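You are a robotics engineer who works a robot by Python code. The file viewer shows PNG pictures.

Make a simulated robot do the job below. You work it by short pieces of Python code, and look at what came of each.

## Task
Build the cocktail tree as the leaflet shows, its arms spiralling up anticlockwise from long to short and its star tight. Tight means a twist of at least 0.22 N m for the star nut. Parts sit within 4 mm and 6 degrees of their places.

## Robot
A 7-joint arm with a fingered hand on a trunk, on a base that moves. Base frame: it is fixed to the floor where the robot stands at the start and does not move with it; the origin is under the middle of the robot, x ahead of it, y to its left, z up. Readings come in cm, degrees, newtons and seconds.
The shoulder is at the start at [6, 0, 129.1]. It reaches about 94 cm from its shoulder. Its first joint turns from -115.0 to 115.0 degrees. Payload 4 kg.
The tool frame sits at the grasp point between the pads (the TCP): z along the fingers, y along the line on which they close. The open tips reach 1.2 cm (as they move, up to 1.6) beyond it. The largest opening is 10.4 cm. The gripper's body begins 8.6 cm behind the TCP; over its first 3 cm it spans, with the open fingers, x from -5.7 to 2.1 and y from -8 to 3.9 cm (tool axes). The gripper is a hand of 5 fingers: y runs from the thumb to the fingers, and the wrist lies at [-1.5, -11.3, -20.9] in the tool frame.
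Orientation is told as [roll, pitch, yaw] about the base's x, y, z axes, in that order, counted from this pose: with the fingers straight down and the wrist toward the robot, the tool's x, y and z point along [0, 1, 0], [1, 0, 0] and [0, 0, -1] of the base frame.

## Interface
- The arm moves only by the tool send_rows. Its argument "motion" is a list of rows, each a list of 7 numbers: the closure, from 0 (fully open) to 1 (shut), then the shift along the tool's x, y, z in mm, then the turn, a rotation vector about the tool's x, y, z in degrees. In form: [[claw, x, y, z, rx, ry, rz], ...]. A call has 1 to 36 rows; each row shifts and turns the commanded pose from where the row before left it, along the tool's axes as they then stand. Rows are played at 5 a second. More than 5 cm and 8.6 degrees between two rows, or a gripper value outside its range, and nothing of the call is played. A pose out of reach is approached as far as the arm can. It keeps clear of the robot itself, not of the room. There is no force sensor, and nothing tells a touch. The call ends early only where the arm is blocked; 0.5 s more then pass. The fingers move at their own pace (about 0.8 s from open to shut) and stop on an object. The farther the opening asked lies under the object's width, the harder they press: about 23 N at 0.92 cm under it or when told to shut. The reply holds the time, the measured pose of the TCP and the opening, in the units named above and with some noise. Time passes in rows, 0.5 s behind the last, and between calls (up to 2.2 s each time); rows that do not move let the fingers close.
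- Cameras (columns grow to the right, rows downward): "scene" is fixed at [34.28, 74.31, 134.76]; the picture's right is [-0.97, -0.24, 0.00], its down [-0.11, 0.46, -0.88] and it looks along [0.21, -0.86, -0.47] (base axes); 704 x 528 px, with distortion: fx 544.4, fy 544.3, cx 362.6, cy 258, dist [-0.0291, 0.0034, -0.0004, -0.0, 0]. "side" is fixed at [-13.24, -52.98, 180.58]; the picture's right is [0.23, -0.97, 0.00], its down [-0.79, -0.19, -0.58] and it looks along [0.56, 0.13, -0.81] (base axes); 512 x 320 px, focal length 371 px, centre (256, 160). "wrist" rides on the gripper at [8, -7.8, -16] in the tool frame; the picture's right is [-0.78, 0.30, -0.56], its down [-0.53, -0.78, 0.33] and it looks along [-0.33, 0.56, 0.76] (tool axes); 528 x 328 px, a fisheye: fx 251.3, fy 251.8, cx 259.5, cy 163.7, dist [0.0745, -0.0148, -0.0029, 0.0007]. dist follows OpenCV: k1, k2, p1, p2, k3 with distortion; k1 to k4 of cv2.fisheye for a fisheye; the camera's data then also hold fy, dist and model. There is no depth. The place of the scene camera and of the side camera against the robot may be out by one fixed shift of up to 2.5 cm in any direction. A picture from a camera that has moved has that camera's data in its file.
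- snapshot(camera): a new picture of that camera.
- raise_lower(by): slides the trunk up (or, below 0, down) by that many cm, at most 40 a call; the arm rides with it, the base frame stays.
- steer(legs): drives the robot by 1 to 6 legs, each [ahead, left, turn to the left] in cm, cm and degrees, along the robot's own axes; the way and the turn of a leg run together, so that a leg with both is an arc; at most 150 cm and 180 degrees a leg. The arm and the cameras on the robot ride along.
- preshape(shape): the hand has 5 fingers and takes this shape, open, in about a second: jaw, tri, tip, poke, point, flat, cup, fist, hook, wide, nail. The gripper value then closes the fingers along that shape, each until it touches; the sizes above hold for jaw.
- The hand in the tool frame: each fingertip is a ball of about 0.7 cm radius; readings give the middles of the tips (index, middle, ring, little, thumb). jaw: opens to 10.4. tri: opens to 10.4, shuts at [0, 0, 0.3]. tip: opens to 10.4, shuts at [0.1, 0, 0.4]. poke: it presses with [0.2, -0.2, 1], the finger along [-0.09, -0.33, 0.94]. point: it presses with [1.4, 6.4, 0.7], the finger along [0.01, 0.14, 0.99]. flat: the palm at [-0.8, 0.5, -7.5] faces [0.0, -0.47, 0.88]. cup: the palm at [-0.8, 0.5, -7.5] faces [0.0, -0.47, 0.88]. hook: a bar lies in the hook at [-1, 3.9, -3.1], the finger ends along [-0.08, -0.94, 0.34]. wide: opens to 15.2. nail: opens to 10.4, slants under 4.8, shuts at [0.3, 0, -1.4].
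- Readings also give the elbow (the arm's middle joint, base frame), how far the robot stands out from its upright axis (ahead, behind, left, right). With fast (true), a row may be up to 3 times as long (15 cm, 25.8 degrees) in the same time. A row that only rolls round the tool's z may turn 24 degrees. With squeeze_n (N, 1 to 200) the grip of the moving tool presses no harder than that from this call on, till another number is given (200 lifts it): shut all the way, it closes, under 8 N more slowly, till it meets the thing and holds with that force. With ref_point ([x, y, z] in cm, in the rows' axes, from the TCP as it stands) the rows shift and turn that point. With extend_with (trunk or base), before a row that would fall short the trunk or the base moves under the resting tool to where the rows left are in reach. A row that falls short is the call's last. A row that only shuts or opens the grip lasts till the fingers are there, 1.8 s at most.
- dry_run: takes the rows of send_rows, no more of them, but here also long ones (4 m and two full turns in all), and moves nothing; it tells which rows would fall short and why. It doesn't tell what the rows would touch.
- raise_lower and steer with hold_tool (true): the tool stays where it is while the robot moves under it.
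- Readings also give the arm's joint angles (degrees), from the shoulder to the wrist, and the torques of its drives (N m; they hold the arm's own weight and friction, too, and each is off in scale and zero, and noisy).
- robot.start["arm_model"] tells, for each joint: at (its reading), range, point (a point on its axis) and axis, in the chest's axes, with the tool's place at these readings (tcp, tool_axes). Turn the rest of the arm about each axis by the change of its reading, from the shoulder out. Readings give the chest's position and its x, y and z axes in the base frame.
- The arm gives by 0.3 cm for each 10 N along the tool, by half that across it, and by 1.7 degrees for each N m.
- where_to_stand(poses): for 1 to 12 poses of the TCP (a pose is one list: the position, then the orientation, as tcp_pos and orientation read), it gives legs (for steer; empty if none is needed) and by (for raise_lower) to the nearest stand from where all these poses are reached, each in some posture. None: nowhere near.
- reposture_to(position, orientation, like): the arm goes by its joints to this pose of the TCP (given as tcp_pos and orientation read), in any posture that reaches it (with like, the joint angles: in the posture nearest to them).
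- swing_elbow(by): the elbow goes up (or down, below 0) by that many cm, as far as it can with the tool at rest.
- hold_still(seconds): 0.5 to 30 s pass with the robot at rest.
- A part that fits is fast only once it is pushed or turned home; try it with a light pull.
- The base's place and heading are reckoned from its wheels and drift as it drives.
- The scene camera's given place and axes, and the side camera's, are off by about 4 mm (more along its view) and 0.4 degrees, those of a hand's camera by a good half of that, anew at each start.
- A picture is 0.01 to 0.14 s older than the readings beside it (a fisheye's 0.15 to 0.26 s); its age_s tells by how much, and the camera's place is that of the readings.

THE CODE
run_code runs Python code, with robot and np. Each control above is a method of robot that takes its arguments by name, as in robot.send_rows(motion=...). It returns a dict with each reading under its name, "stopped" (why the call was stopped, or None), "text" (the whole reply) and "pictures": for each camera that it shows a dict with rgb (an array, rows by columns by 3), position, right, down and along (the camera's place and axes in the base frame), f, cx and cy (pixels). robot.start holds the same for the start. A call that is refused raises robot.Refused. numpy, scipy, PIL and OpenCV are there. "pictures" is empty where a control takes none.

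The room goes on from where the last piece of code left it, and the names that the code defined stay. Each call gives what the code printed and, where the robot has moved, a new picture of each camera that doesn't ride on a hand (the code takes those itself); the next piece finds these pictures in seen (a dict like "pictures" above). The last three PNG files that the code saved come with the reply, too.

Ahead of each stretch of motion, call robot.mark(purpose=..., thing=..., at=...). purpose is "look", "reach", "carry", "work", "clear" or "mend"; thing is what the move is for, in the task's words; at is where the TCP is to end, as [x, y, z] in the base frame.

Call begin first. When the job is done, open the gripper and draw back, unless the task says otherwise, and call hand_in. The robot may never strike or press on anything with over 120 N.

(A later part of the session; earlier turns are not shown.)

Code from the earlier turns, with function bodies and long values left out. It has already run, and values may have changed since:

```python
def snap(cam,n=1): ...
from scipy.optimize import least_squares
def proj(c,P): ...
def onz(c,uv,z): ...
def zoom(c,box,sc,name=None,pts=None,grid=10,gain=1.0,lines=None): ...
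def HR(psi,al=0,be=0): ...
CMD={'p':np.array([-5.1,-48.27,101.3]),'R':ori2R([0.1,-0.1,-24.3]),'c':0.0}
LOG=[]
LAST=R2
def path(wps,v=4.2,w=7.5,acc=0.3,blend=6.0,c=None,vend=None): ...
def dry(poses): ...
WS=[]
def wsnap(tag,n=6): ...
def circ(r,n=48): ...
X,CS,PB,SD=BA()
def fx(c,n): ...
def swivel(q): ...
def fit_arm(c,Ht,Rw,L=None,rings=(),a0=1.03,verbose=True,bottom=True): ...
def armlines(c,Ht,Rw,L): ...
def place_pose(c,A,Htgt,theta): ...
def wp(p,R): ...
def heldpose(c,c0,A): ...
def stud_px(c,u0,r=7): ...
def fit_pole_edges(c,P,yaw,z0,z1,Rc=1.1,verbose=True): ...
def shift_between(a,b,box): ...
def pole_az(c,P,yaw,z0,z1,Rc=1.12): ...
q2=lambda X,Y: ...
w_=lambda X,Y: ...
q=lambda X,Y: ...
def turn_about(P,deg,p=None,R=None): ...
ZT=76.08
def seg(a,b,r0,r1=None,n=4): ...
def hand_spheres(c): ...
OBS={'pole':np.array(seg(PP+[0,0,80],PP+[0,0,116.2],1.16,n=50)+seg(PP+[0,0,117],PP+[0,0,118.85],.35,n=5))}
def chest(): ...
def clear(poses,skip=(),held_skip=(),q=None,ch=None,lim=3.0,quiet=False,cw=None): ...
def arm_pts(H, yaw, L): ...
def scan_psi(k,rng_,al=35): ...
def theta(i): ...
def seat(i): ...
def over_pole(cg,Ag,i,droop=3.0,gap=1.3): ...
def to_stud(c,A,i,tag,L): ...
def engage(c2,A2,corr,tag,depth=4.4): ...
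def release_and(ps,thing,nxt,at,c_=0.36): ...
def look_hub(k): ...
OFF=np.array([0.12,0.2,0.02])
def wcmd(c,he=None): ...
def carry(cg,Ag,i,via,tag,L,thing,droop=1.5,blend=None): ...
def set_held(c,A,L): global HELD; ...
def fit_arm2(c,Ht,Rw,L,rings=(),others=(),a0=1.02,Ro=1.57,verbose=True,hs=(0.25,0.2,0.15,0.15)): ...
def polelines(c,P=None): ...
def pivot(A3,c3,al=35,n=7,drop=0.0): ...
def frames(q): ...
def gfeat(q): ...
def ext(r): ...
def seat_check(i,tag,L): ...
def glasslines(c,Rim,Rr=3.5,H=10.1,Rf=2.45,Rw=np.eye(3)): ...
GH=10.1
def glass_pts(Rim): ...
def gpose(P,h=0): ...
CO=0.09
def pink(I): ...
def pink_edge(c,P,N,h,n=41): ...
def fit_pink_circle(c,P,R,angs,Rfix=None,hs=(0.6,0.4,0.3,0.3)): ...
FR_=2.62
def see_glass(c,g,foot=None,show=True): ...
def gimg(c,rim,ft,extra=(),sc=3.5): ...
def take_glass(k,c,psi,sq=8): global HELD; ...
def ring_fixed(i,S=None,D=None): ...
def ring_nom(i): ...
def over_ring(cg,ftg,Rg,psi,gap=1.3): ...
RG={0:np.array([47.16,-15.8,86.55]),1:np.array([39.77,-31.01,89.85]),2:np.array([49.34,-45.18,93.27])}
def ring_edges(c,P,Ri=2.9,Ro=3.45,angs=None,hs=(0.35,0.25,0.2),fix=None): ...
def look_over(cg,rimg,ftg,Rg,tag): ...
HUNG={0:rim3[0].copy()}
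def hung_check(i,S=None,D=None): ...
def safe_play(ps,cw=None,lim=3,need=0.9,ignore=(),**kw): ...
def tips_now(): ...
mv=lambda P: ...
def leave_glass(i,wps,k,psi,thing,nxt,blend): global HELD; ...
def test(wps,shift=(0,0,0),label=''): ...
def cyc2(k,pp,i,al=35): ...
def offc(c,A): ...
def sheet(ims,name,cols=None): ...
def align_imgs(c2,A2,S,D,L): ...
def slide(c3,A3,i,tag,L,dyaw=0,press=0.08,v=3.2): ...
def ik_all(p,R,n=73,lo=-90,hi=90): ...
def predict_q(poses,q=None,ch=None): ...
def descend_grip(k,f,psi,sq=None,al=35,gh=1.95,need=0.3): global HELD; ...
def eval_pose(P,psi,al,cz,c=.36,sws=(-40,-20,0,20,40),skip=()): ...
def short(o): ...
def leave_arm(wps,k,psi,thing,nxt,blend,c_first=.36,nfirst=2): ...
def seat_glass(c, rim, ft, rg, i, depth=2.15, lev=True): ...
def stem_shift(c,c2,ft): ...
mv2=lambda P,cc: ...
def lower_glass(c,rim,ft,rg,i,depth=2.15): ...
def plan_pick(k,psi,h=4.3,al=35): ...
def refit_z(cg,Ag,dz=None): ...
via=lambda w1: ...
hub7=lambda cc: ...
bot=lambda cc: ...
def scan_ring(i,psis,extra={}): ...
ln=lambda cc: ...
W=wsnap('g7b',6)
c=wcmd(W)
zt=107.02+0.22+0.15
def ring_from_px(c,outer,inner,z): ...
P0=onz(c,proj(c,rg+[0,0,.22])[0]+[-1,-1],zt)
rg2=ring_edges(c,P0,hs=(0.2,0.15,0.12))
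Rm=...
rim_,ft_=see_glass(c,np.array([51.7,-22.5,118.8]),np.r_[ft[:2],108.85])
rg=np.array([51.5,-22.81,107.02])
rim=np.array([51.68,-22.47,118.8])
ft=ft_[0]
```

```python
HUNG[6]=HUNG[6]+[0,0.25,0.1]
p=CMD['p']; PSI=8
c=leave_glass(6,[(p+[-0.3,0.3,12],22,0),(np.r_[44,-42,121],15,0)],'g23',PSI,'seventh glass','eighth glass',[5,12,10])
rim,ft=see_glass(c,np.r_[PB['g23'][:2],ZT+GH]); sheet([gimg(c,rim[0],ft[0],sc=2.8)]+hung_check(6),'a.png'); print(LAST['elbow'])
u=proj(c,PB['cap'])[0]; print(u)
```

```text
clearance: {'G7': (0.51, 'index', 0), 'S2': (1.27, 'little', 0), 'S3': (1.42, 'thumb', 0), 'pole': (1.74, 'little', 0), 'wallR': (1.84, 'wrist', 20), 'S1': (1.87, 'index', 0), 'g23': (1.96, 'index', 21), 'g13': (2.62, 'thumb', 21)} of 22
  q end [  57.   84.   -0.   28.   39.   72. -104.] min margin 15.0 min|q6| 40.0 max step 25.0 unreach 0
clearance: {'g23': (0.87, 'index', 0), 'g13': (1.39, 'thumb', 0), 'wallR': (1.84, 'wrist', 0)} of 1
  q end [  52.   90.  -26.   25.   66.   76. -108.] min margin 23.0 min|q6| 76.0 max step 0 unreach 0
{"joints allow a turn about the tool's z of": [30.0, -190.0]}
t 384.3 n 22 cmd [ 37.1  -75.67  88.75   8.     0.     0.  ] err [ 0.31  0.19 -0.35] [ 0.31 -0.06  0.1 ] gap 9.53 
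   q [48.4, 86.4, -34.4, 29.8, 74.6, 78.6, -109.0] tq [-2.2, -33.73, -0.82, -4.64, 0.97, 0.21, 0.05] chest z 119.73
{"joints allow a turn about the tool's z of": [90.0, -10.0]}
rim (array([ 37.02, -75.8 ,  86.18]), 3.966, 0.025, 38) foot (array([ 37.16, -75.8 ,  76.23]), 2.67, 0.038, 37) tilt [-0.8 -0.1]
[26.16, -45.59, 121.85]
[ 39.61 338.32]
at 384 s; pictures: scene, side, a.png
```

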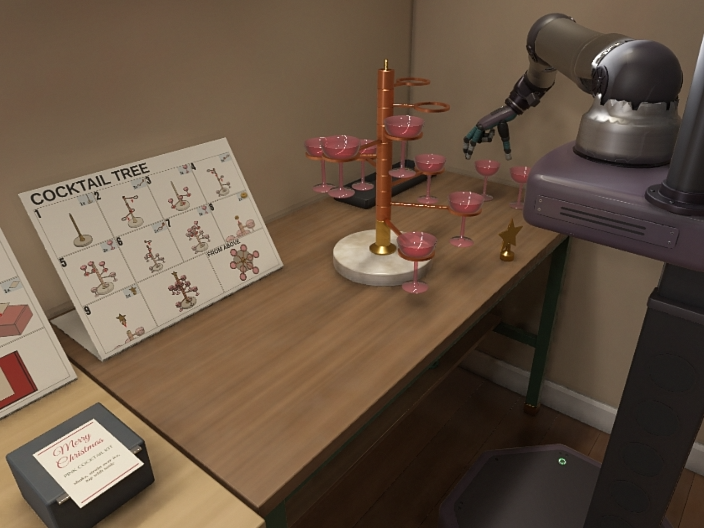

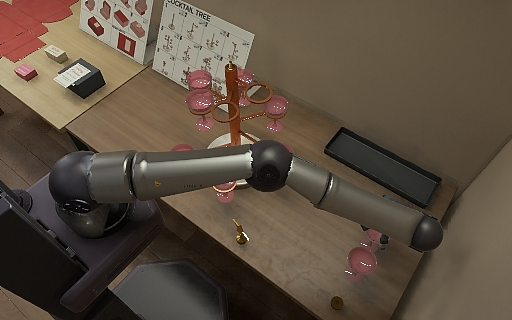

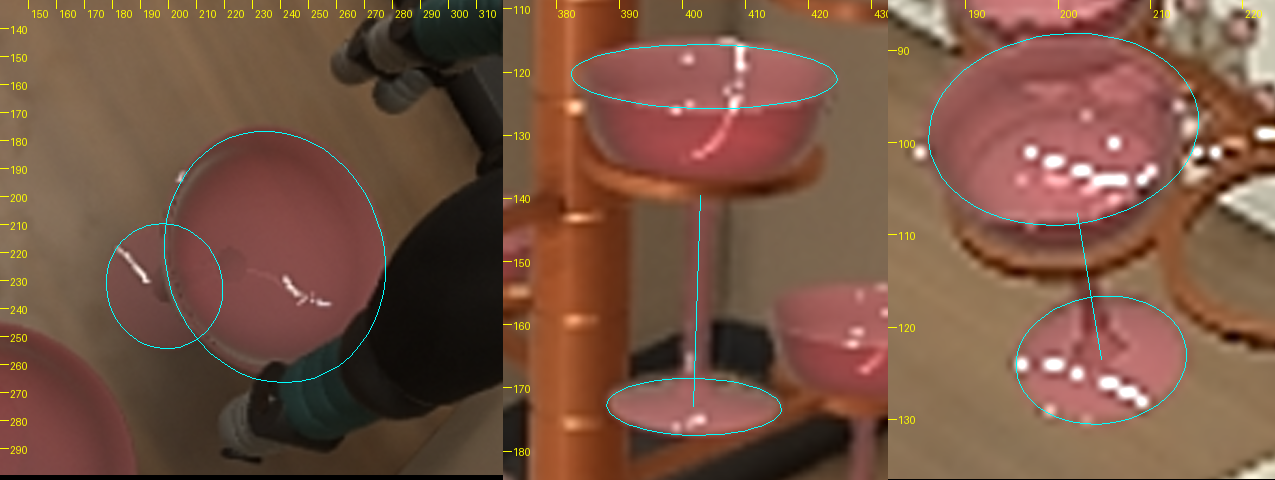

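```python
OFF0=OFF.copy(); OFF=np.array([OFF0[0],OFF0[1],-0.3]); W=[w for w in WS if w['tag']=='preg23'][-1]; W['off']=OFF.copy(); c=wcmd(W); GD=0.75
try: cg,rimg,ftg=take_glass('g23',c,PSI,sq=8)
finally: OFF=OFF0.copy()
RG[7]=ring_nom(7)+[0,0,0]; PS2=48
T=over_ring(cg,ftg,RG[7],PS2); print(T)
p=CMD['p']; ps=path([(p+[0.3,0.8,16],8,0),(np.r_[40,-48,122],30,0),(T+[-3,-3,2.8],PS2,0),(T,PS2,0)],v=3.4,acc=0.2,blend=[9,12,3.5])
r=clear(ps,cw=.3,lim=5); print(dry(ps+[(T-[0,0,9.3],HR(PS2),1)])); clear([(T-[0,0,9.3-dz],HR(PS2),1) for dz in (0,2,4,6)],cw=CO,lim=2.5)
bad={k:v for k,v in r.items() if v[0]<1.6 and v[2]>1 and k[0]!='S3'}; print(bad)
if not bad and LAST['finger_gap']>6.2:
    robot.mark(purpose='carry',thing='eighth glass',at=(T-[0,0,9]).round(1).tolist())
    safe_play(ps,cw=.3,lim=1); print(LAST['fingertips'],LAST['elbow'],swivel(LAST['joint angles']))
    c,rim,ft,rg=look_over(cg,rimg,ftg,RG[7],'g8')
```

```text
rim (array([ 36.85, -75.69,  86.18]), 3.914, 0.023, 38) foot (array([ 37.06, -75.71,  76.23]), 2.636, 0.038, 38) tilt [-1.2  0.1]
t 385.8 n 4 cmd [ 36.84 -75.9   86.1    8.     0.     0.  ] err [ 0.17  0.29 -0.43] [ 0.31 -0.06  0.1 ] gap 9.53 
   q [49.8, 90.0, -33.7, 26.2, 74.4, 77.4, -109.0] tq [-0.84, -33.32, -0.66, -4.83, 0.8, 0.33, 0.12] chest z 119.73
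{"joints allow a turn about the tool's z of": [90.0, 0.0]}
rim (array([ 37.05, -75.75,  86.18]), 3.878, 0.017, 33) foot (array([ 37.18, -75.78,  76.23]), 2.642, 0.027, 39) tilt [-0.7  0.2]
t 388.7 n 1 cmd [ 36.84 -75.9   86.1    8.     0.     0.  ] err [ 0.29  0.56 -0.42] [ 0.31 -0.06  0.1 ] gap 6.6 
   q [48.8, 89.7, -36.5, 27.6, 77.3, 78.0, -109.7] tq [-2.34, -33.35, -0.66, -4.85, 1.07, 0.38, 0.12] chest z 119.62
{"joints allow a turn about the tool's z of": [90.0, 0.0]}
[[0.88, 3.99, 0.41], [-0.94, 4.01, 0.41], [-2.49, -0.54, -6.49], [-3.71, -0.57, -6.91], [0.05, -4.05, 0.25]]
rim (array([ 37.06, -75.72,  86.18]), 3.815, 0.039, 32) foot (array([ 37.08, -75.69,  76.23]), 2.642, 0.018, 41) tilt [-0.1 -0.2]
[ 47.54 -30.81 121.65]
clearance: {'table*': (0.77, 'held', 0), 'S3*': (1.08, 'held', 24), 'wallR': (1.55, 'wrist', 0), 'g13': (2.18, 'thumb', 0), 'S2*': (2.61, 'held', 21), 'g13*': (2.79, 'held', 0), 'G7*': (3.74, 'held', 24)} of 25
  q end [ -15.   10.  -44.  102.   44.   82. -111.] min margin 22.0 min|q6| 79.0 max step 6.0 unreach 0
every row is in reach
clearance: {'S3*': (-0.07, 'held', 0), 'S3': (1.31, 'index', 0), 'S2*': (1.59, 'held', 1), 'G7': (1.64, 'index', 0), 'S2': (1.85, 'little', 0)} of 4
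  q end [   5.   10.  -21.  106.   42.   76. -113.] min margin 28.0 min|q6| 68.0 max step 3.0 unreach 0
{}
clearance: {'table*': (0.77, 'held', 0)} of 25
  q end [ -15.   10.  -44.  102.   44.   82. -111.] min margin 22.0 min|q6| 79.0 max step 6.0 unreach 0
t 395.0 n 25 cmd [ 47.54 -30.81 121.65  48.     0.     0.  ] err [ 0.1   0.34 -0.14] [ 0.29 -0.13  0.  ] gap 6.38 
   q [-10.0, 9.0, -37.2, 102.7, 42.9, 80.9, -110.6] tq [-2.13, -11.04, -0.22, -6.36, 1.16, 0.47, 0.15] chest z 119.75
{"joints allow a turn about the tool's z of": [240.0, -90.0]}
[[0.88, 3.99, 0.41], [-0.94, 4.01, 0.41], [-2.51, -0.43, -6.53], [-3.71, -0.51, -7.11], [0.06, -3.97, 0.34]] [21.27, -13.87, 154.19] -6.419564538680747
rim (array([ 47.94, -30.38, 122.05]), 3.82, 0.019, 8) foot (array([ 47.63, -30.52, 112.1 ]), 2.546, 0.037, 41) tilt [1.8 0.8]
slip rim [0.19 0.17 0.  ] foot [-0.13 -0.    0.  ] 
ring (array([ 47.88, -30.88, 110.42]), np.float64(3.3340213793385445), np.float64(0.030286249219462515), np.int64(24)) expected [ 47.75 -30.52 110.42] foot-ring [-0.25  0.36  1.68]
at 395 s; pictures: scene, side, a.png
```

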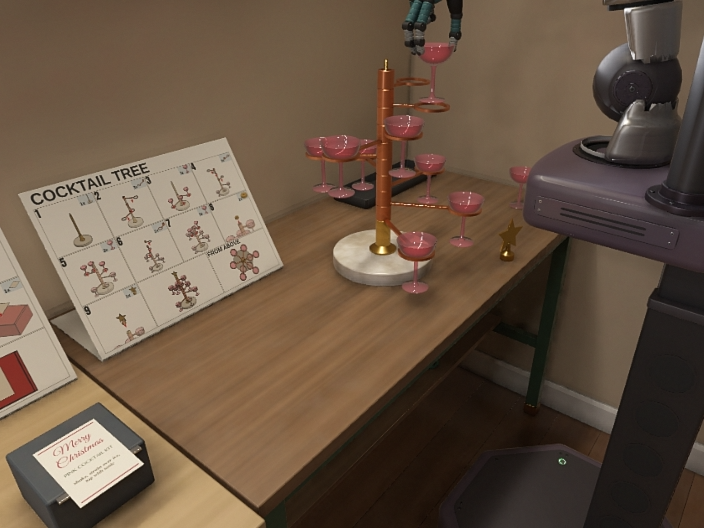

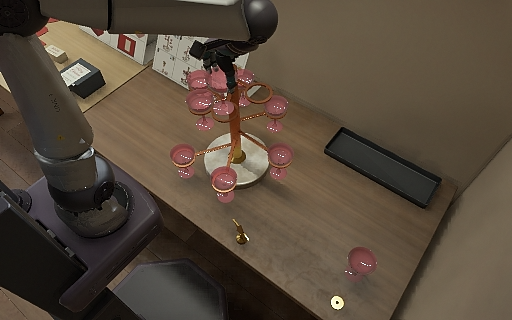

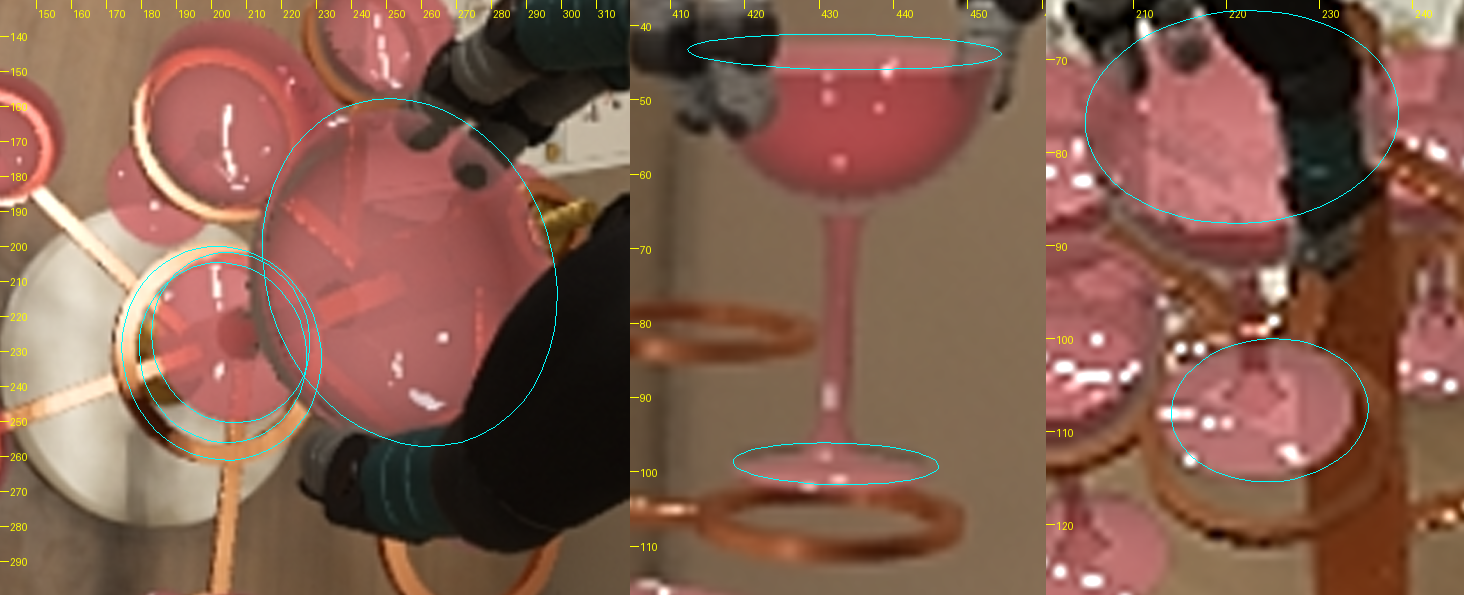

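```python
W=wsnap('g8b',6); c=wcmd(W); zt=110.42+0.22+0.15+0.15
P0=onz(c,proj(c,rg+[0,0,.22])[0],zt); print(P0)
sheet([zoom(c,(162,190,242,273),9,gain=0.9),zoom(c,(162,190,242,273),9,gain=0.9,lines=[proj(c,np.r_[P0[:2],zt]+circ(r)) for r in (2.9,3.45)]+[proj(c,ft+circ(FR_))])],'a.png')
mvg=lambda P:c['tp']+c['tR']@cg['tR'].T@(P-cg['tp'])
gimg(c,mvg(rimg),mvg(ftg),sc=5).save('b.png'); print(mvg(rimg),mvg(ftg))
```

```text
[ 47.75 -30.89 110.94]
[ 47.75 -30.55 122.05] [ 47.75 -30.52 112.1 ]
at 395 s; pictures: a.png, b.png
```

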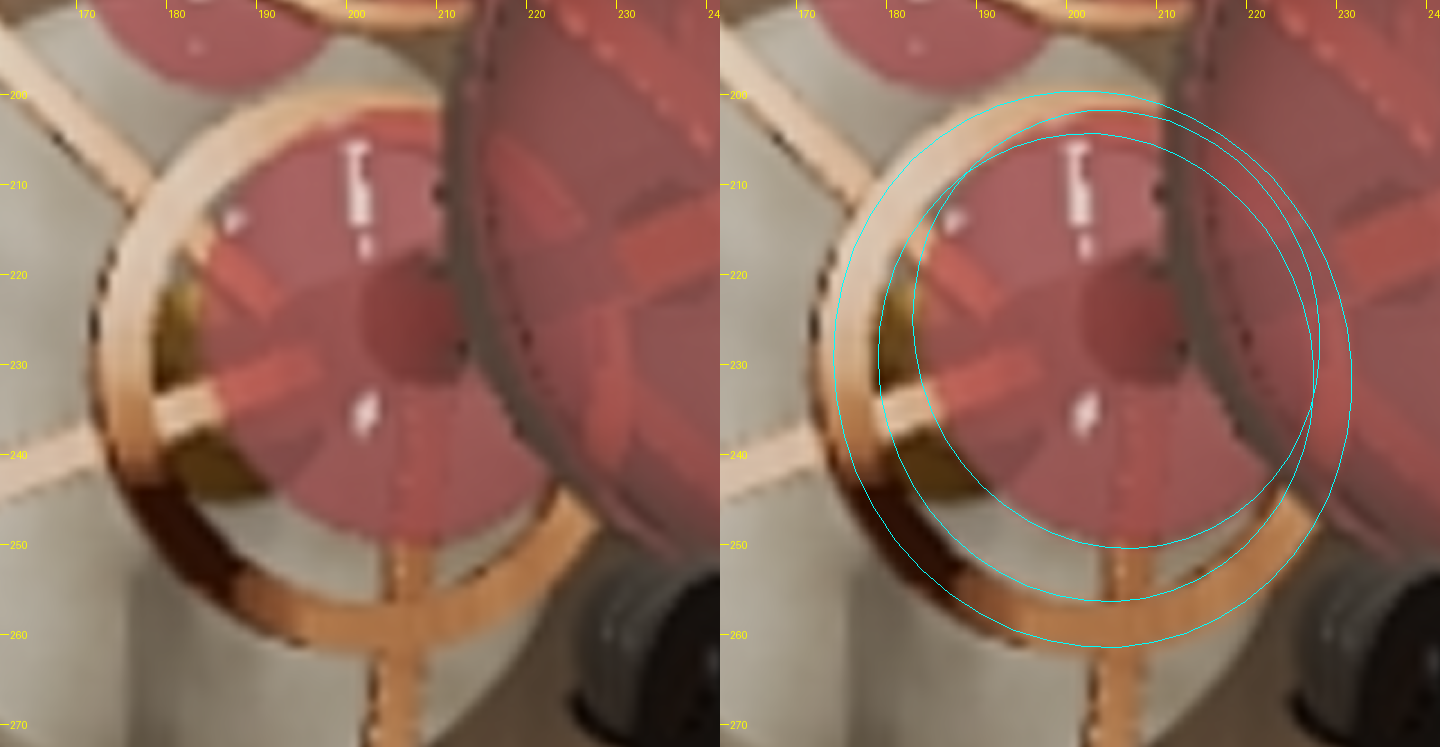

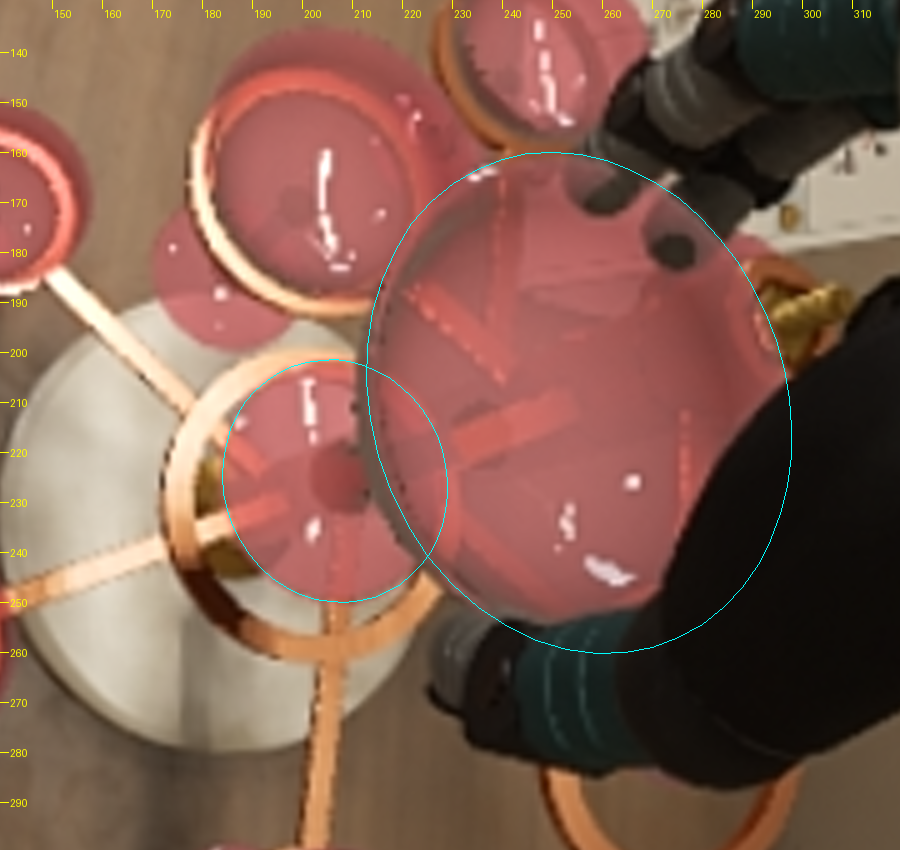

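```python
rg=np.array([47.68,-30.9,110.42]); rim=mvg(rimg); ft=mvg(ftg)
rim3,ft3=lower_glass(c,rim,ft,rg,7,depth=2.25); print(LAST['elbow'])
```

```text
t 397.2 n 8 cmd [ 47.47 -31.19 118.07  48.     0.     0.  ] err [ 0.13  0.21 -0.09] [ 0.43 -0.12 -0.1 ] gap 6.38 
   q [-11.4, 12.7, -40.3, 105.8, 45.9, 78.4, -116.4] tq [-1.92, -13.42, -0.51, -5.55, 0.95, 0.41, 0.03] chest z 119.76
{"joints allow a turn about the tool's z of": [70.0, -130.0]}
rim (array([ 47.8 , -30.94, 118.47]), 3.819, 0.017, 14) foot (array([ 48.11, -30.86, 108.52]), 2.549, 0.07, 30) tilt [-1.8 -0.5]
slip [ 0.12 -0.    0.  ] stem px (array([-0.38, -0.29], dtype=float32), 0.839)
clearance: {'S3*': (-0.47, 'held', 5), 'S3': (0.52, 'index', 6)} of 7
  q end [  -4.   17.  -33.  110.   49.   72. -123.] min margin 31.0 min|q6| 72.0 max step 3.0 unreach 0
t 398.8 n 7 cmd [ 47.47 -31.15 112.52  48.     0.     0.  ] err [0.05 0.35 0.09] [ 0.29 -0.13  0.  ] gap 6.34 
   q [-8.9, 17.9, -38.4, 110.3, 50.4, 73.3, -124.3] tq [-1.28, -12.76, -0.87, -4.45, 0.68, 0.28, 0.01] chest z 119.77
{"joints allow a turn about the tool's z of": [60.0, -140.0]}
[[0.88, 3.99, 0.41], [-0.94, 4.01, 0.41], [-2.51, -0.43, -6.53], [-3.71, -0.51, -7.11], [0.06, -3.97, 0.34]] [-0.43  2.04  4.17 -0.41  0.05 -0.21]
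rim (array([ 47.81, -30.88, 112.92]), 3.82, 0.012, 14) foot (array([ 47.72, -30.88, 102.97]), 2.618, 0.028, 40) tilt [0.5 0. ]
slip [0.13 0.02 0.  ] [ 0.04 -0.02  0.  ]
[26.28, -15.33, 152.88]
at 399 s; pictures: scene, side, a.png
```

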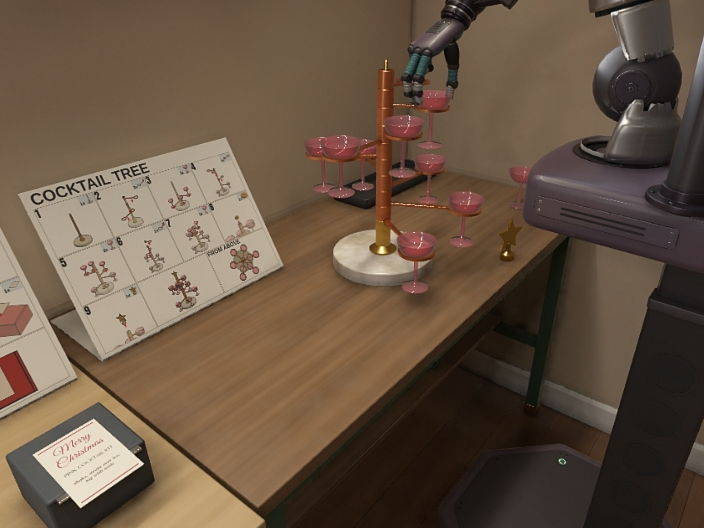

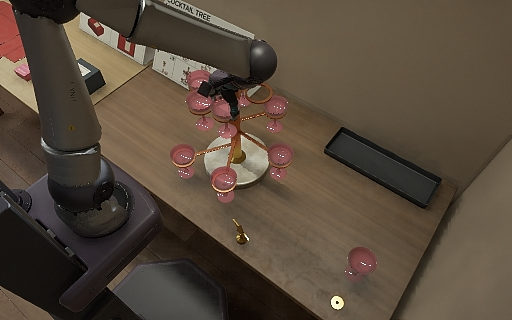

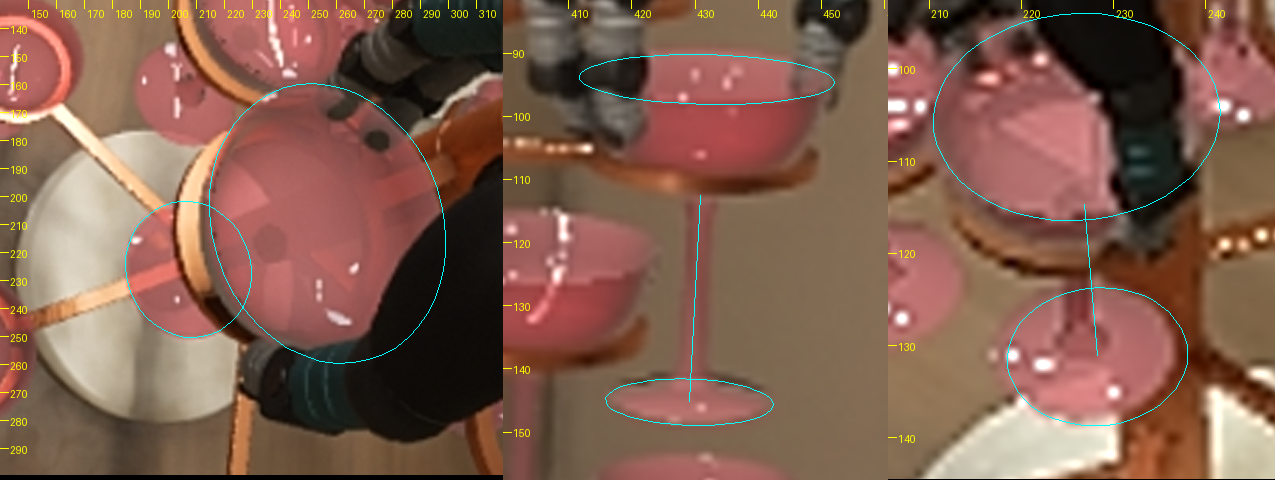

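```python
HUNG[7]=HUNG[7]+[-0.05,0.2,0.05]
p=CMD['p']; PSI=-4; GD=0.68
c=leave_glass(7,[(p+[-0.2,0,8],48,0),(np.r_[37,-46,117],25,0)],'g13',PSI,'eighth glass','ninth glass',[4.5,12,10])
rim,ft=see_glass(c,np.r_[PB['g13'][:2],ZT+GH]); sheet([gimg(c,rim[0],ft[0],sc=2.8)]+hung_check(7),'a.png'); print(LAST['elbow'])
u=proj(c,PB['cap'])[0]; print(u); zoom(c,(u[0]-35,u[1]-35,u[0]+35,u[1]+35),9,'b.png',gain=1.3);
```

```text
clearance: {'G8': (0.41, 'index', 0), 'S3': (1.82, 'index', 0), 'g13': (2.0, 'index', 18), 'S2': (2.6, 'little', 0), 'G7': (2.7, 'index', 0)} of 19
  q end [  48.   76.  -37.   58.   80.   73. -122.] min margin 29.0 min|q6| 73.0 max step 6.0 unreach 0
clearance: {'g13': (0.92, 'index', 0)} of 1
  q end [  52.   77.  -30.   57.   76.   69. -122.] min margin 46.0 min|q6| 69.0 max step 0 unreach 0
Traceback (most recent call last):
  File "code160", line 3, in <module>
    c=leave_glass(7,[(p+[-0.2,0,8],48,0),(np.r_[37,-46,117],25,0)],'g13',PSI,'eighth glass','ninth glass',[4.5,12,10])
  File "code72", line 6, in leave_glass
    if not t.startswith('every') or min(v[0] for v in r.values())<0.45: raise RuntimeError(t)
                                                                        ^^^^^^^^^^^^^^^^^^^^^
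RuntimeError: every row is in reach
at 399 s; pictures: scene, side
```

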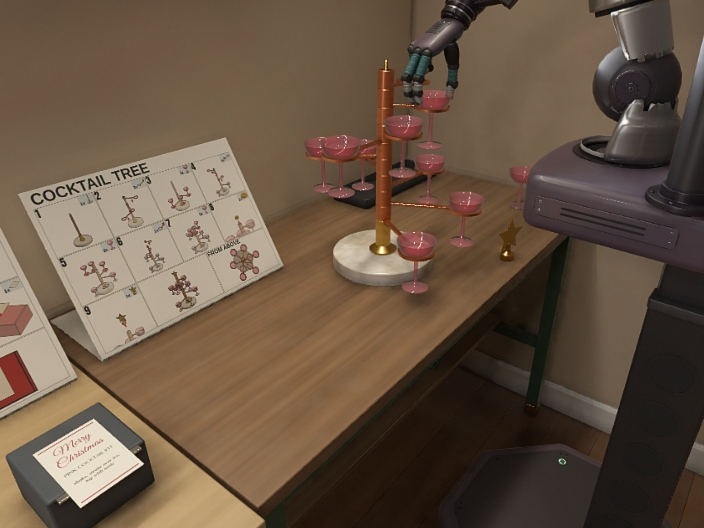

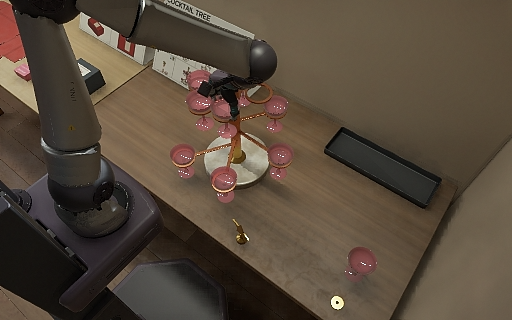

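```python
HUNG[7]=HUNG[7]-[0.1,0.25,0.0]
c=leave_glass(7,[(p+[0,0,8],48,0),(np.r_[37,-46,117],25,0)],'g13',PSI,'eighth glass','ninth glass',[4.5,12,10])
HUNG[7]=HUNG[7]+[0.1,0.25,0.0]; OBS['G8']=glass_pts(HUNG[7])
rim,ft=see_glass(c,np.r_[PB['g13'][:2],ZT+GH]); sheet([gimg(c,rim[0],ft[0],sc=2.8)]+hung_check(7),'a.png'); print(LAST['elbow'])
u=proj(c,PB['cap'])[0]; print(u); zoom(c,(u[0]-35,u[1]-35,u[0]+35,u[1]+35),9,'b.png',gain=1.3);
```

```text
clearance: {'G8': (0.67, 'middle', 0), 'S3': (1.83, 'index', 0), 'g13': (2.0, 'index', 18), 'S2': (2.6, 'little', 0), 'G7': (2.7, 'index', 0)} of 19
  q end [  48.   76.  -37.   58.   80.   73. -122.] min margin 29.0 min|q6| 73.0 max step 6.0 unreach 0
clearance: {'g13': (0.92, 'index', 0)} of 1
  q end [  52.   77.  -30.   57.   76.   69. -122.] min margin 46.0 min|q6| 69.0 max step 0 unreach 0
{"joints allow a turn about the tool's z of": [60.0, -140.0]}
t 405.5 n 19 cmd [ 27.46 -71.95  88.75  -4.     0.     0.  ] err [ 0.39  0.42 -0.21] [ 0.28 -0.32  0.1 ] gap 9.39 
   q [47.6, 75.4, -37.1, 60.2, 81.4, 73.4, -122.8] tq [-2.43, -30.98, -2.62, -4.39, 0.76, 0.32, 0.12] chest z 119.71
{"joints allow a turn about the tool's z of": [90.0, -50.0]}
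rim (array([ 27.43, -72.17,  86.18]), 3.847, 0.025, 40) foot (array([ 27.41, -72.23,  76.23]), 2.676, 0.034, 40) tilt [0.1 0.3]
[26.8, -44.64, 128.41]
[137.7  296.78]
at 405 s; pictures: scene, side, a.png, b.png
```

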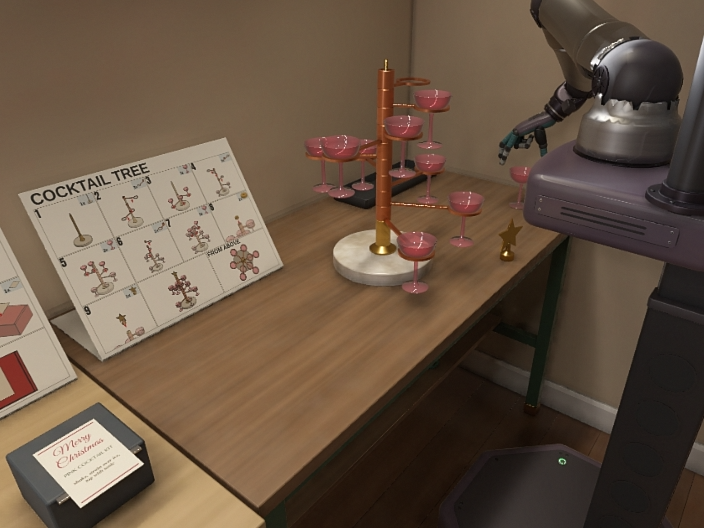

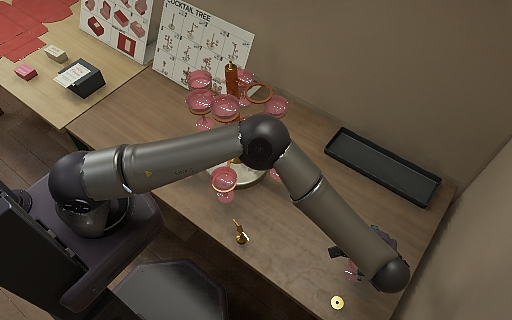

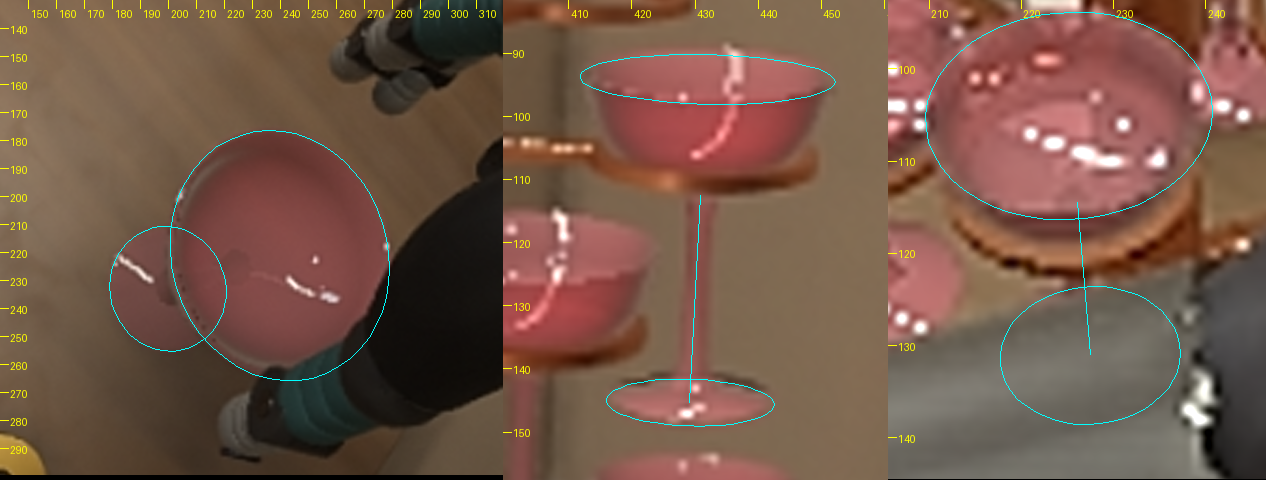

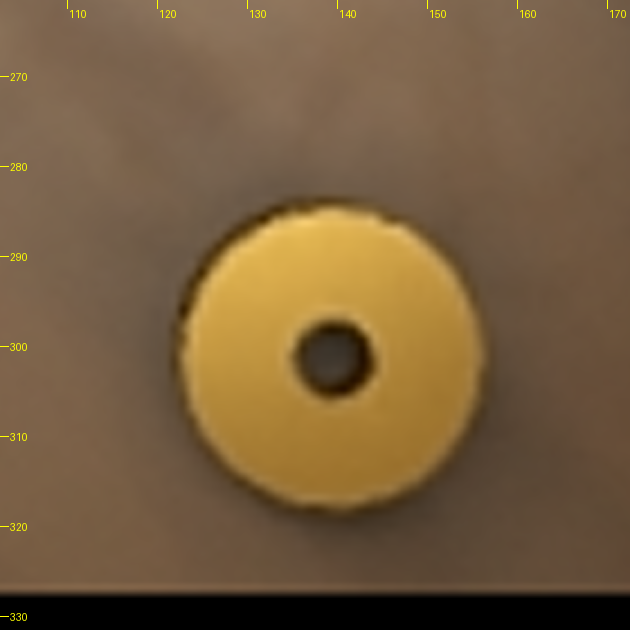

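```python
OFF=np.array([OFF0[0],OFF0[1],-0.2]); W=[w for w in WS if w['tag']=='preg13'][-1]; W['off']=OFF.copy(); c=wcmd(W); GD=0.72
try: cg,rimg,ftg=take_glass('g13',c,PSI,sq=8)
finally: OFF=OFF0.copy()
RG[8]=ring_nom(8); PS2=8
T=over_ring(cg,ftg,RG[8],PS2); print(T)
p=CMD['p']; ps=path([(p+[1,1.5,16],-2,0),(np.r_[45,-52,126],5,0),(T+[-2,-3.5,2.5],PS2,0),(T,PS2,0)],v=3.4,acc=0.2,blend=[10,12,3.5])
r=clear(ps,cw=.3,lim=5); print(dry(ps+[(T-[0,0,9.3],HR(PS2),1)])); clear([(T-[0,0,9.3-dz],HR(PS2),1) for dz in (0,2,4,6)],cw=CO,lim=2.5)
bad={k:v for k,v in r.items() if v[0]<1.6 and v[2]>1 and k[0]!='S2'}; print(bad)
if not bad and LAST['finger_gap']>6.2:
    robot.mark(purpose='carry',thing='ninth glass',at=(T-[0,0,9]).round(1).tolist())
    safe_play(ps,cw=.3,lim=1); print(LAST['fingertips'],LAST['elbow'],swivel(LAST['joint angles']))
    c,rim,ft,rg=look_over(cg,rimg,ftg,RG[8],'g9')
    zt=RG[8][2]+0.22+0.15-(LOG[-1]['e'][2]-OFF[2]); P0=onz(c,proj(c,rg+[0,0,.22])[0],zt); print(P0)
    mvg=lambda P:c['tp']+c['tR']@cg['tR'].T@(P-cg['tp'])
    sheet([zoom(c,(162,190,242,273),9,gain=0.9),zoom(c,(162,190,242,273),9,gain=0.9,lines=[proj(c,np.r_[P0[:2],zt]+circ(r)) for r in (2.9,3.45)]+[proj(c,ft+circ(FR_))])],'b.png')
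```

```text
rim (array([ 27.32, -72.07,  86.18]), 3.819, 0.028, 40) foot (array([ 27.36, -72.15,  76.23]), 2.652, 0.033, 40) tilt [-0.2  0.5]
t 406.8 n 4 cmd [ 27.22 -72.31  86.03  -4.     0.     0.  ] err [ 0.27  0.55 -0.21] [ 0.28 -0.32  0.1 ] gap 9.39 
   q [49.1, 78.9, -35.8, 57.1, 81.7, 72.1, -123.2] tq [-1.53, -30.18, -1.54, -4.04, 0.82, 0.45, 0.04] chest z 119.71
{"joints allow a turn about the tool's z of": [210.0, -50.0]}
rim (array([ 27.24, -72.07,  86.18]), 3.824, 0.023, 34) foot (array([ 27.32, -72.16,  76.23]), 2.631, 0.034, 41) tilt [-0.4  0.6]
t 408.4 n 1 cmd [ 27.22 -72.31  86.03  -4.     0.     0.  ] err [ 0.27  0.54 -0.24] [ 0.28 -0.32  0.1 ] gap 6.64 
   q [49.1, 78.9, -35.8, 57.1, 81.7, 72.1, -123.2] tq [-2.03, -31.69, -2.26, -4.13, 0.87, 0.51, 0.09] chest z 119.7
{"joints allow a turn about the tool's z of": [210.0, -50.0]}
[[0.86, 4.14, 0.36], [-0.91, 4.13, 0.36], [-2.56, -0.66, -5.9], [-3.57, -0.8, -6.44], [0.06, -3.89, 0.29]]
rim (array([ 27.42, -72.17,  86.18]), 3.821, 0.029, 32) foot (array([ 27.37, -72.25,  76.23]), 2.656, 0.021, 41) tilt [0.3 0.5]
[ 52.57 -37.95 125.08]
clearance: {'table*': (0.65, 'held', 0), 'S2*': (1.13, 'held', 24), 'wallR': (2.91, 'wrist', 0), 'G8*': (3.56, 'held', 24)} of 25
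  q end [-20.  11. -51.  97.  45.  64. -77.] min margin 29.0 min|q6| 64.0 max step 6.0 unreach 0
every row is in reach
clearance: {'S2*': (0.04, 'held', 0), 'S2': (1.47, 'index', 0), 'G8*': (2.38, 'held', 0)} of 4
  q end [ -3.  10. -31. 100.  44.  58. -78.] min margin 28.0 min|q6| 51.0 max step 3.0 unreach 0
{}
clearance: {'table*': (0.65, 'held', 0)} of 25
  q end [-20.  11. -51.  97.  45.  64. -77.] min margin 29.0 min|q6| 64.0 max step 6.0 unreach 0
t 414.5 n 25 cmd [ 52.57 -37.95 125.08   8.     0.     0.  ] err [ 0.08  0.29 -0.09] [0.4  0.06 0.2 ] gap 6.57 
   q [-19.1, 10.3, -48.7, 96.9, 45.3, 63.5, -76.6] tq [-1.44, -11.53, -0.77, -6.77, 1.04, -0.33, 0.11] chest z 119.8
{"joints allow a turn about the tool's z of": [180.0, -90.0]}
[[0.86, 4.14, 0.36], [-0.9, 4.06, 0.45], [-2.48, -0.45, -6.48], [-3.72, -0.48, -7.03], [0.06, -3.89, 0.29]] [22.01, -12.97, 154.56] -9.428416668213218
rim (array([ 52.8 , -37.77, 125.45]), 3.819, 0.016, 35) foot (array([ 52.7 , -37.71, 115.5 ]), 2.618, 0.016, 38) tilt [ 0.6 -0.3]
slip rim [0.03 0.02 0.  ] foot [-0.04  0.18  0.  ] 
ring (array([ 52.81, -38.32, 113.82]), np.float64(3.248756025449828), np.float64(0.007337119887475929), np.int64(31)) expected [ 52.74 -37.89 113.82] foot-ring [-0.11  0.61  1.68]
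[ 52.73 -38.25 114.3 ]
at 414 s; pictures: scene, side, a.png, b.png
```

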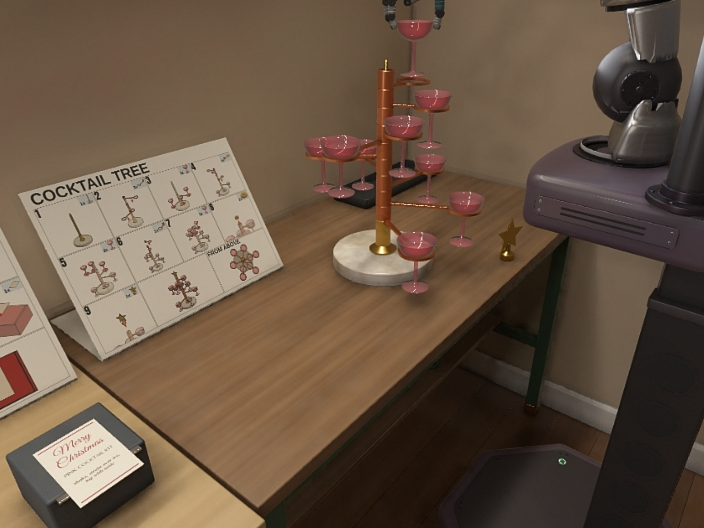

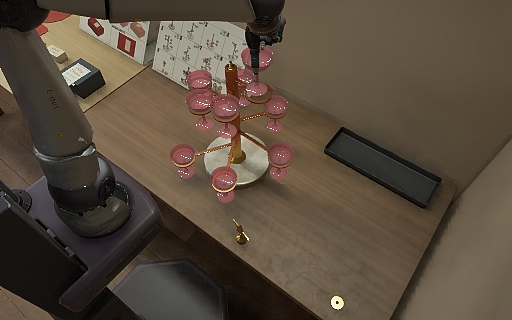

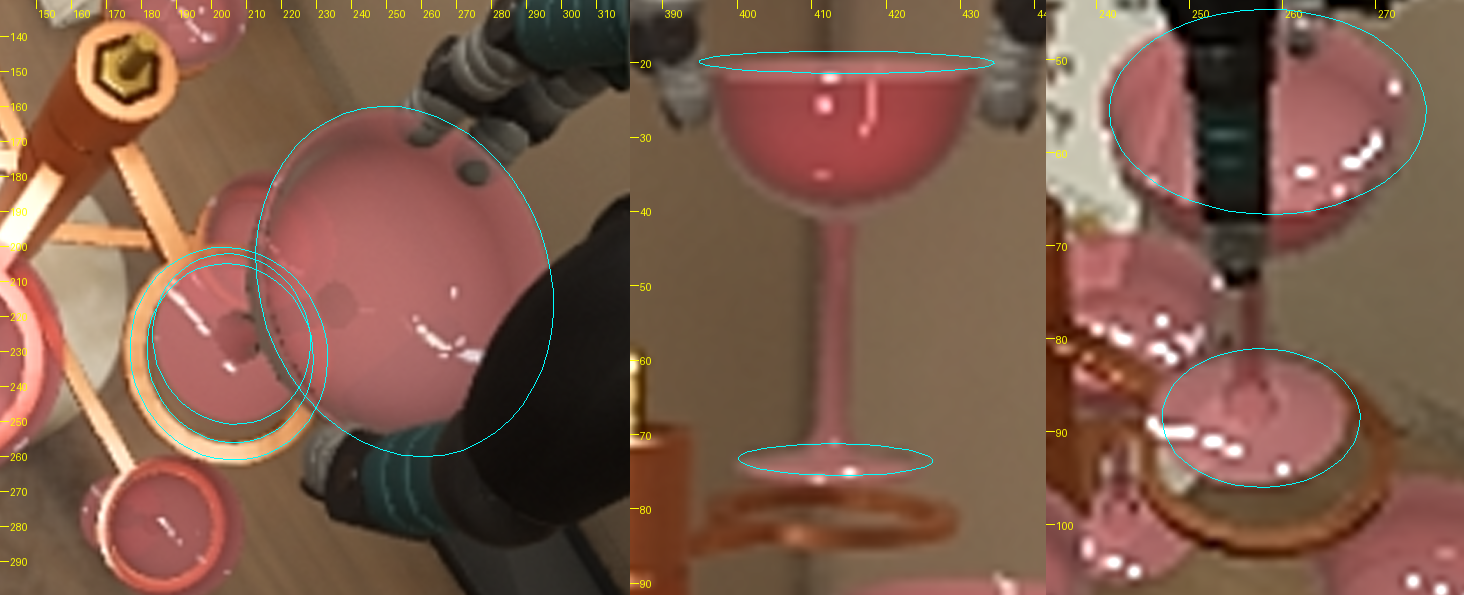

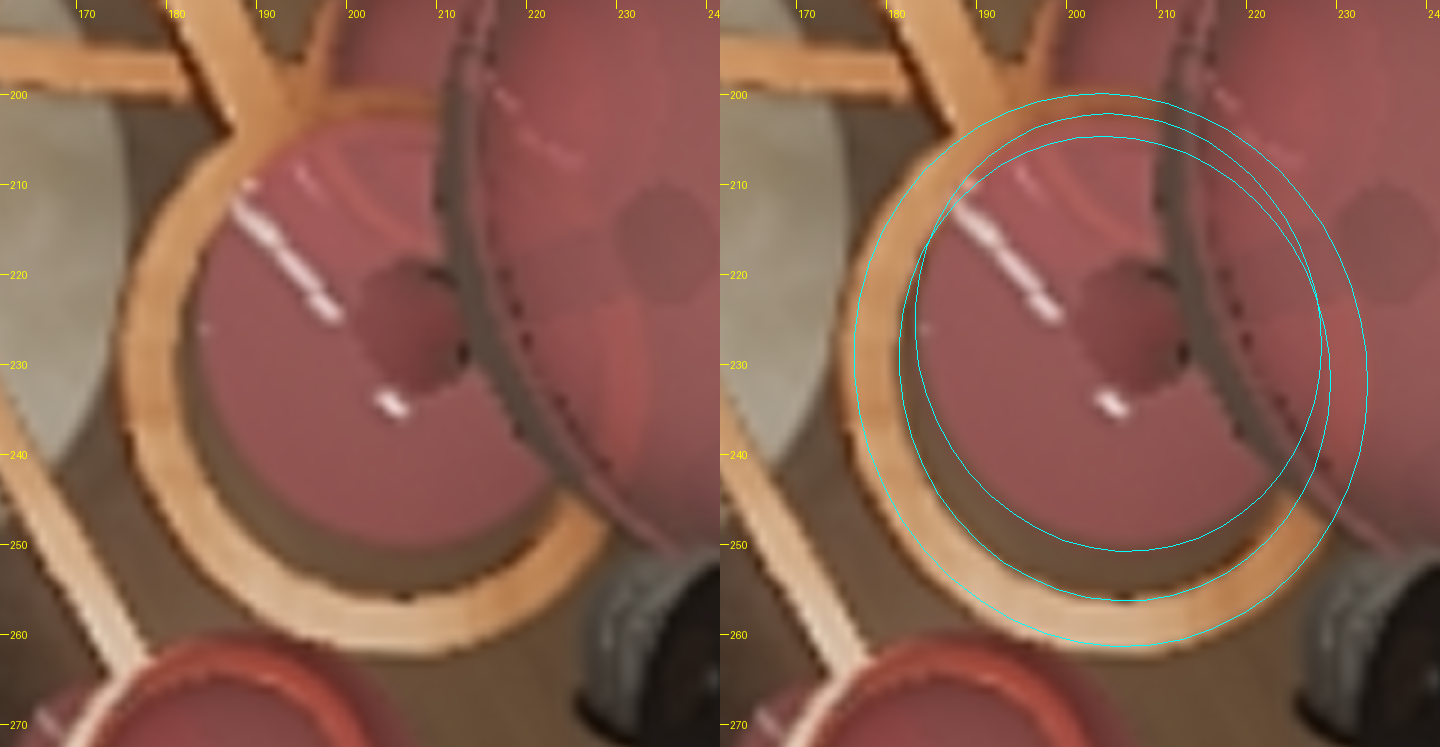

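```python
rg=np.array([52.72,-38.24,113.82])
rim3,ft3=lower_glass(c,rim,ft,rg,8,depth=2.25); print(LAST['elbow'])
```

```text
t 416.5 n 8 cmd [ 52.58 -38.48 121.5    8.     0.     0.  ] err [ 0.16  0.1  -0.1 ] [0.4  0.06 0.2 ] gap 6.57 
   q [-18.7, 13.9, -50.0, 100.0, 50.4, 61.4, -82.7] tq [-1.52, -12.66, -0.67, -6.76, 1.08, -0.26, 0.09] chest z 119.81
{"joints allow a turn about the tool's z of": [40.0, -100.0]}
rim (array([ 52.85, -38.3 , 121.87]), 3.815, 0.028, 33) foot (array([ 52.92, -38.45, 111.92]), 2.625, 0.039, 33) tilt [-0.4  0.9]
slip [ 0.03 -0.    0.  ] stem px (array([0.04, 0.01], dtype=float32), 0.991)
clearance: {'S2*': (-0.53, 'held', 5), 'S2': (0.65, 'index', 6)} of 7
  q end [-11.  17. -41. 105.  55.  55. -91.] min margin 32.0 min|q6| 55.0 max step 2.0 unreach 0
t 418.1 n 7 cmd [ 52.48 -38.43 115.95   8.     0.     0.  ] err [0.19 0.15 0.08] [0.5  0.07 0.2 ] gap 6.56 
   q [-15.3, 17.8, -46.7, 105.7, 57.3, 56.6, -91.5] tq [-1.78, -13.97, -1.06, -5.72, 0.93, -0.11, 0.1] chest z 119.81
{"joints allow a turn about the tool's z of": [230.0, -150.0]}
[[0.86, 4.14, 0.36], [-0.9, 4.06, 0.45], [-2.48, -0.45, -6.48], [-3.72, -0.48, -7.03], [0.06, -3.89, 0.29]] [-1.14  1.22  2.02 -0.15 -0.03 -0.1 ]
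rim (array([ 52.74, -38.25, 116.32]), 3.818, 0.026, 30) foot (array([ 52.67, -38.25, 106.37]), 2.634, 0.017, 38) tilt [ 0.4 -0. ]
slip [ 0.02 -0.01  0.  ] [ 0.05 -0.06  0.  ]
[26.78, -14.13, 153.31]
at 418 s; pictures: scene, side, a.png
```

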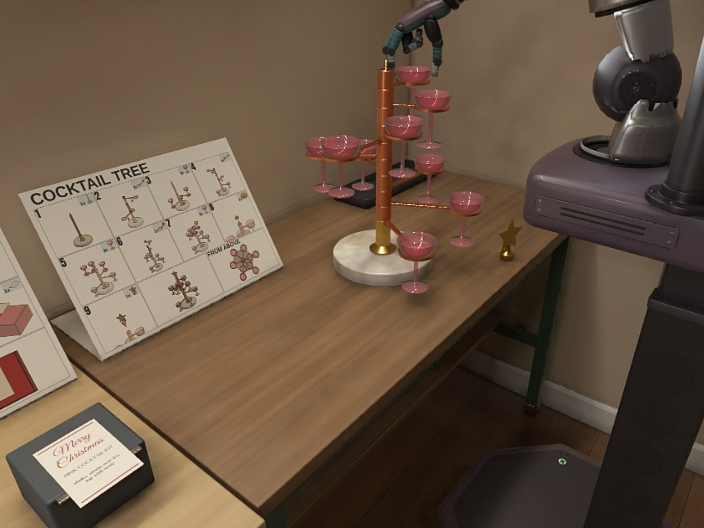

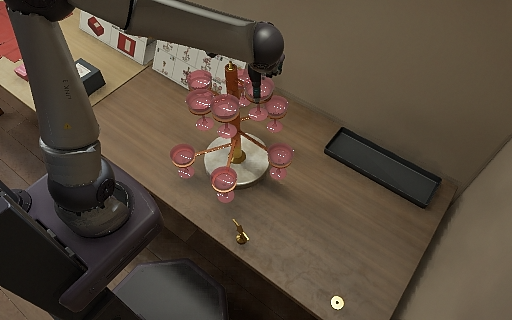

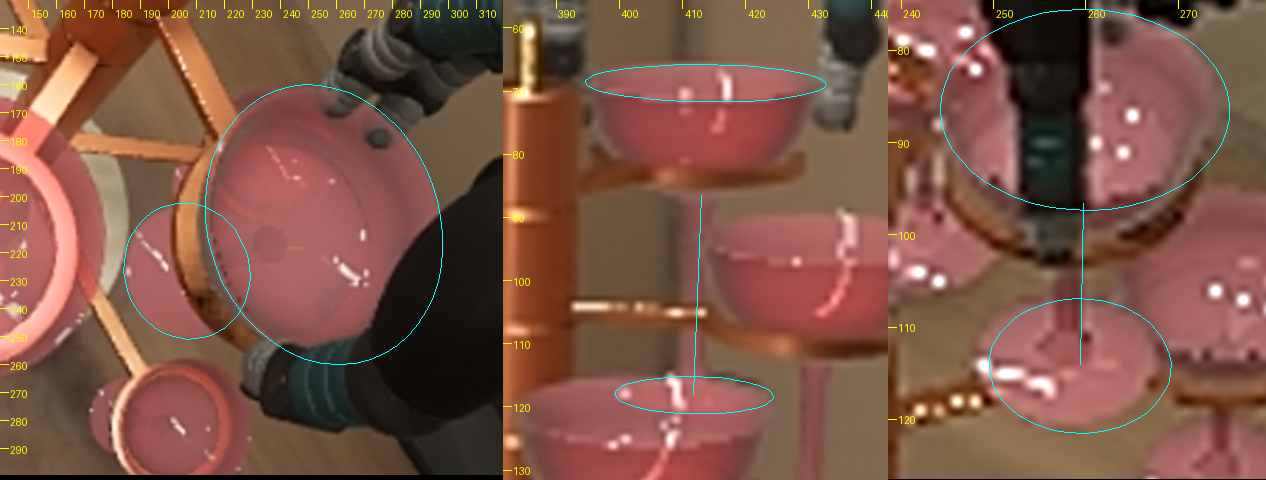

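```python
ims=[]; CV=[]
for w in WS:
    cc=wcmd(w); d=PB['cap']-cc['position']; 
    if d@cc['along']<=0: continue
    u=proj(cc,PB['cap'])[0]; dist=np.linalg.norm(d)
    if 8<u[0]<520 and 8<u[1]<322 and dist<50: print(w['tag'],u.round(),dist.round(),'elev',np.degrees(np.arcsin(-d[2]/dist)).round()); CV.append((w['tag'],cc,u,dist))
D=fx(snap('side',12),'d'); u=proj(D,PB['cap'])[0]
ims=[zoom(cc,(u_[0]-25,u_[1]-25,u_[0]+25,u_[1]+25),8,gain=1.3) for t,cc,u_,dist in CV][:11]+[zoom(D,(u[0]-12.5,u[1]-12.5,u[0]+12.5,u[1]+12.5),16,gain=1.0)]
sheet(ims,'a.png',cols=4)
```

```text
preg11 [336. 240.] 44.0 elev 39.0
atg11 [351. 238.] 42.0 elev 35.0
gripg11 [351. 238.] 42.0 elev 35.0
preg13 [138. 297.] 28.0 elev 79.0
atg13 [139. 297.] 25.0 elev 79.0
gripg13 [139. 297.] 25.0 elev 79.0
at 418 s; pictures: a.png
```

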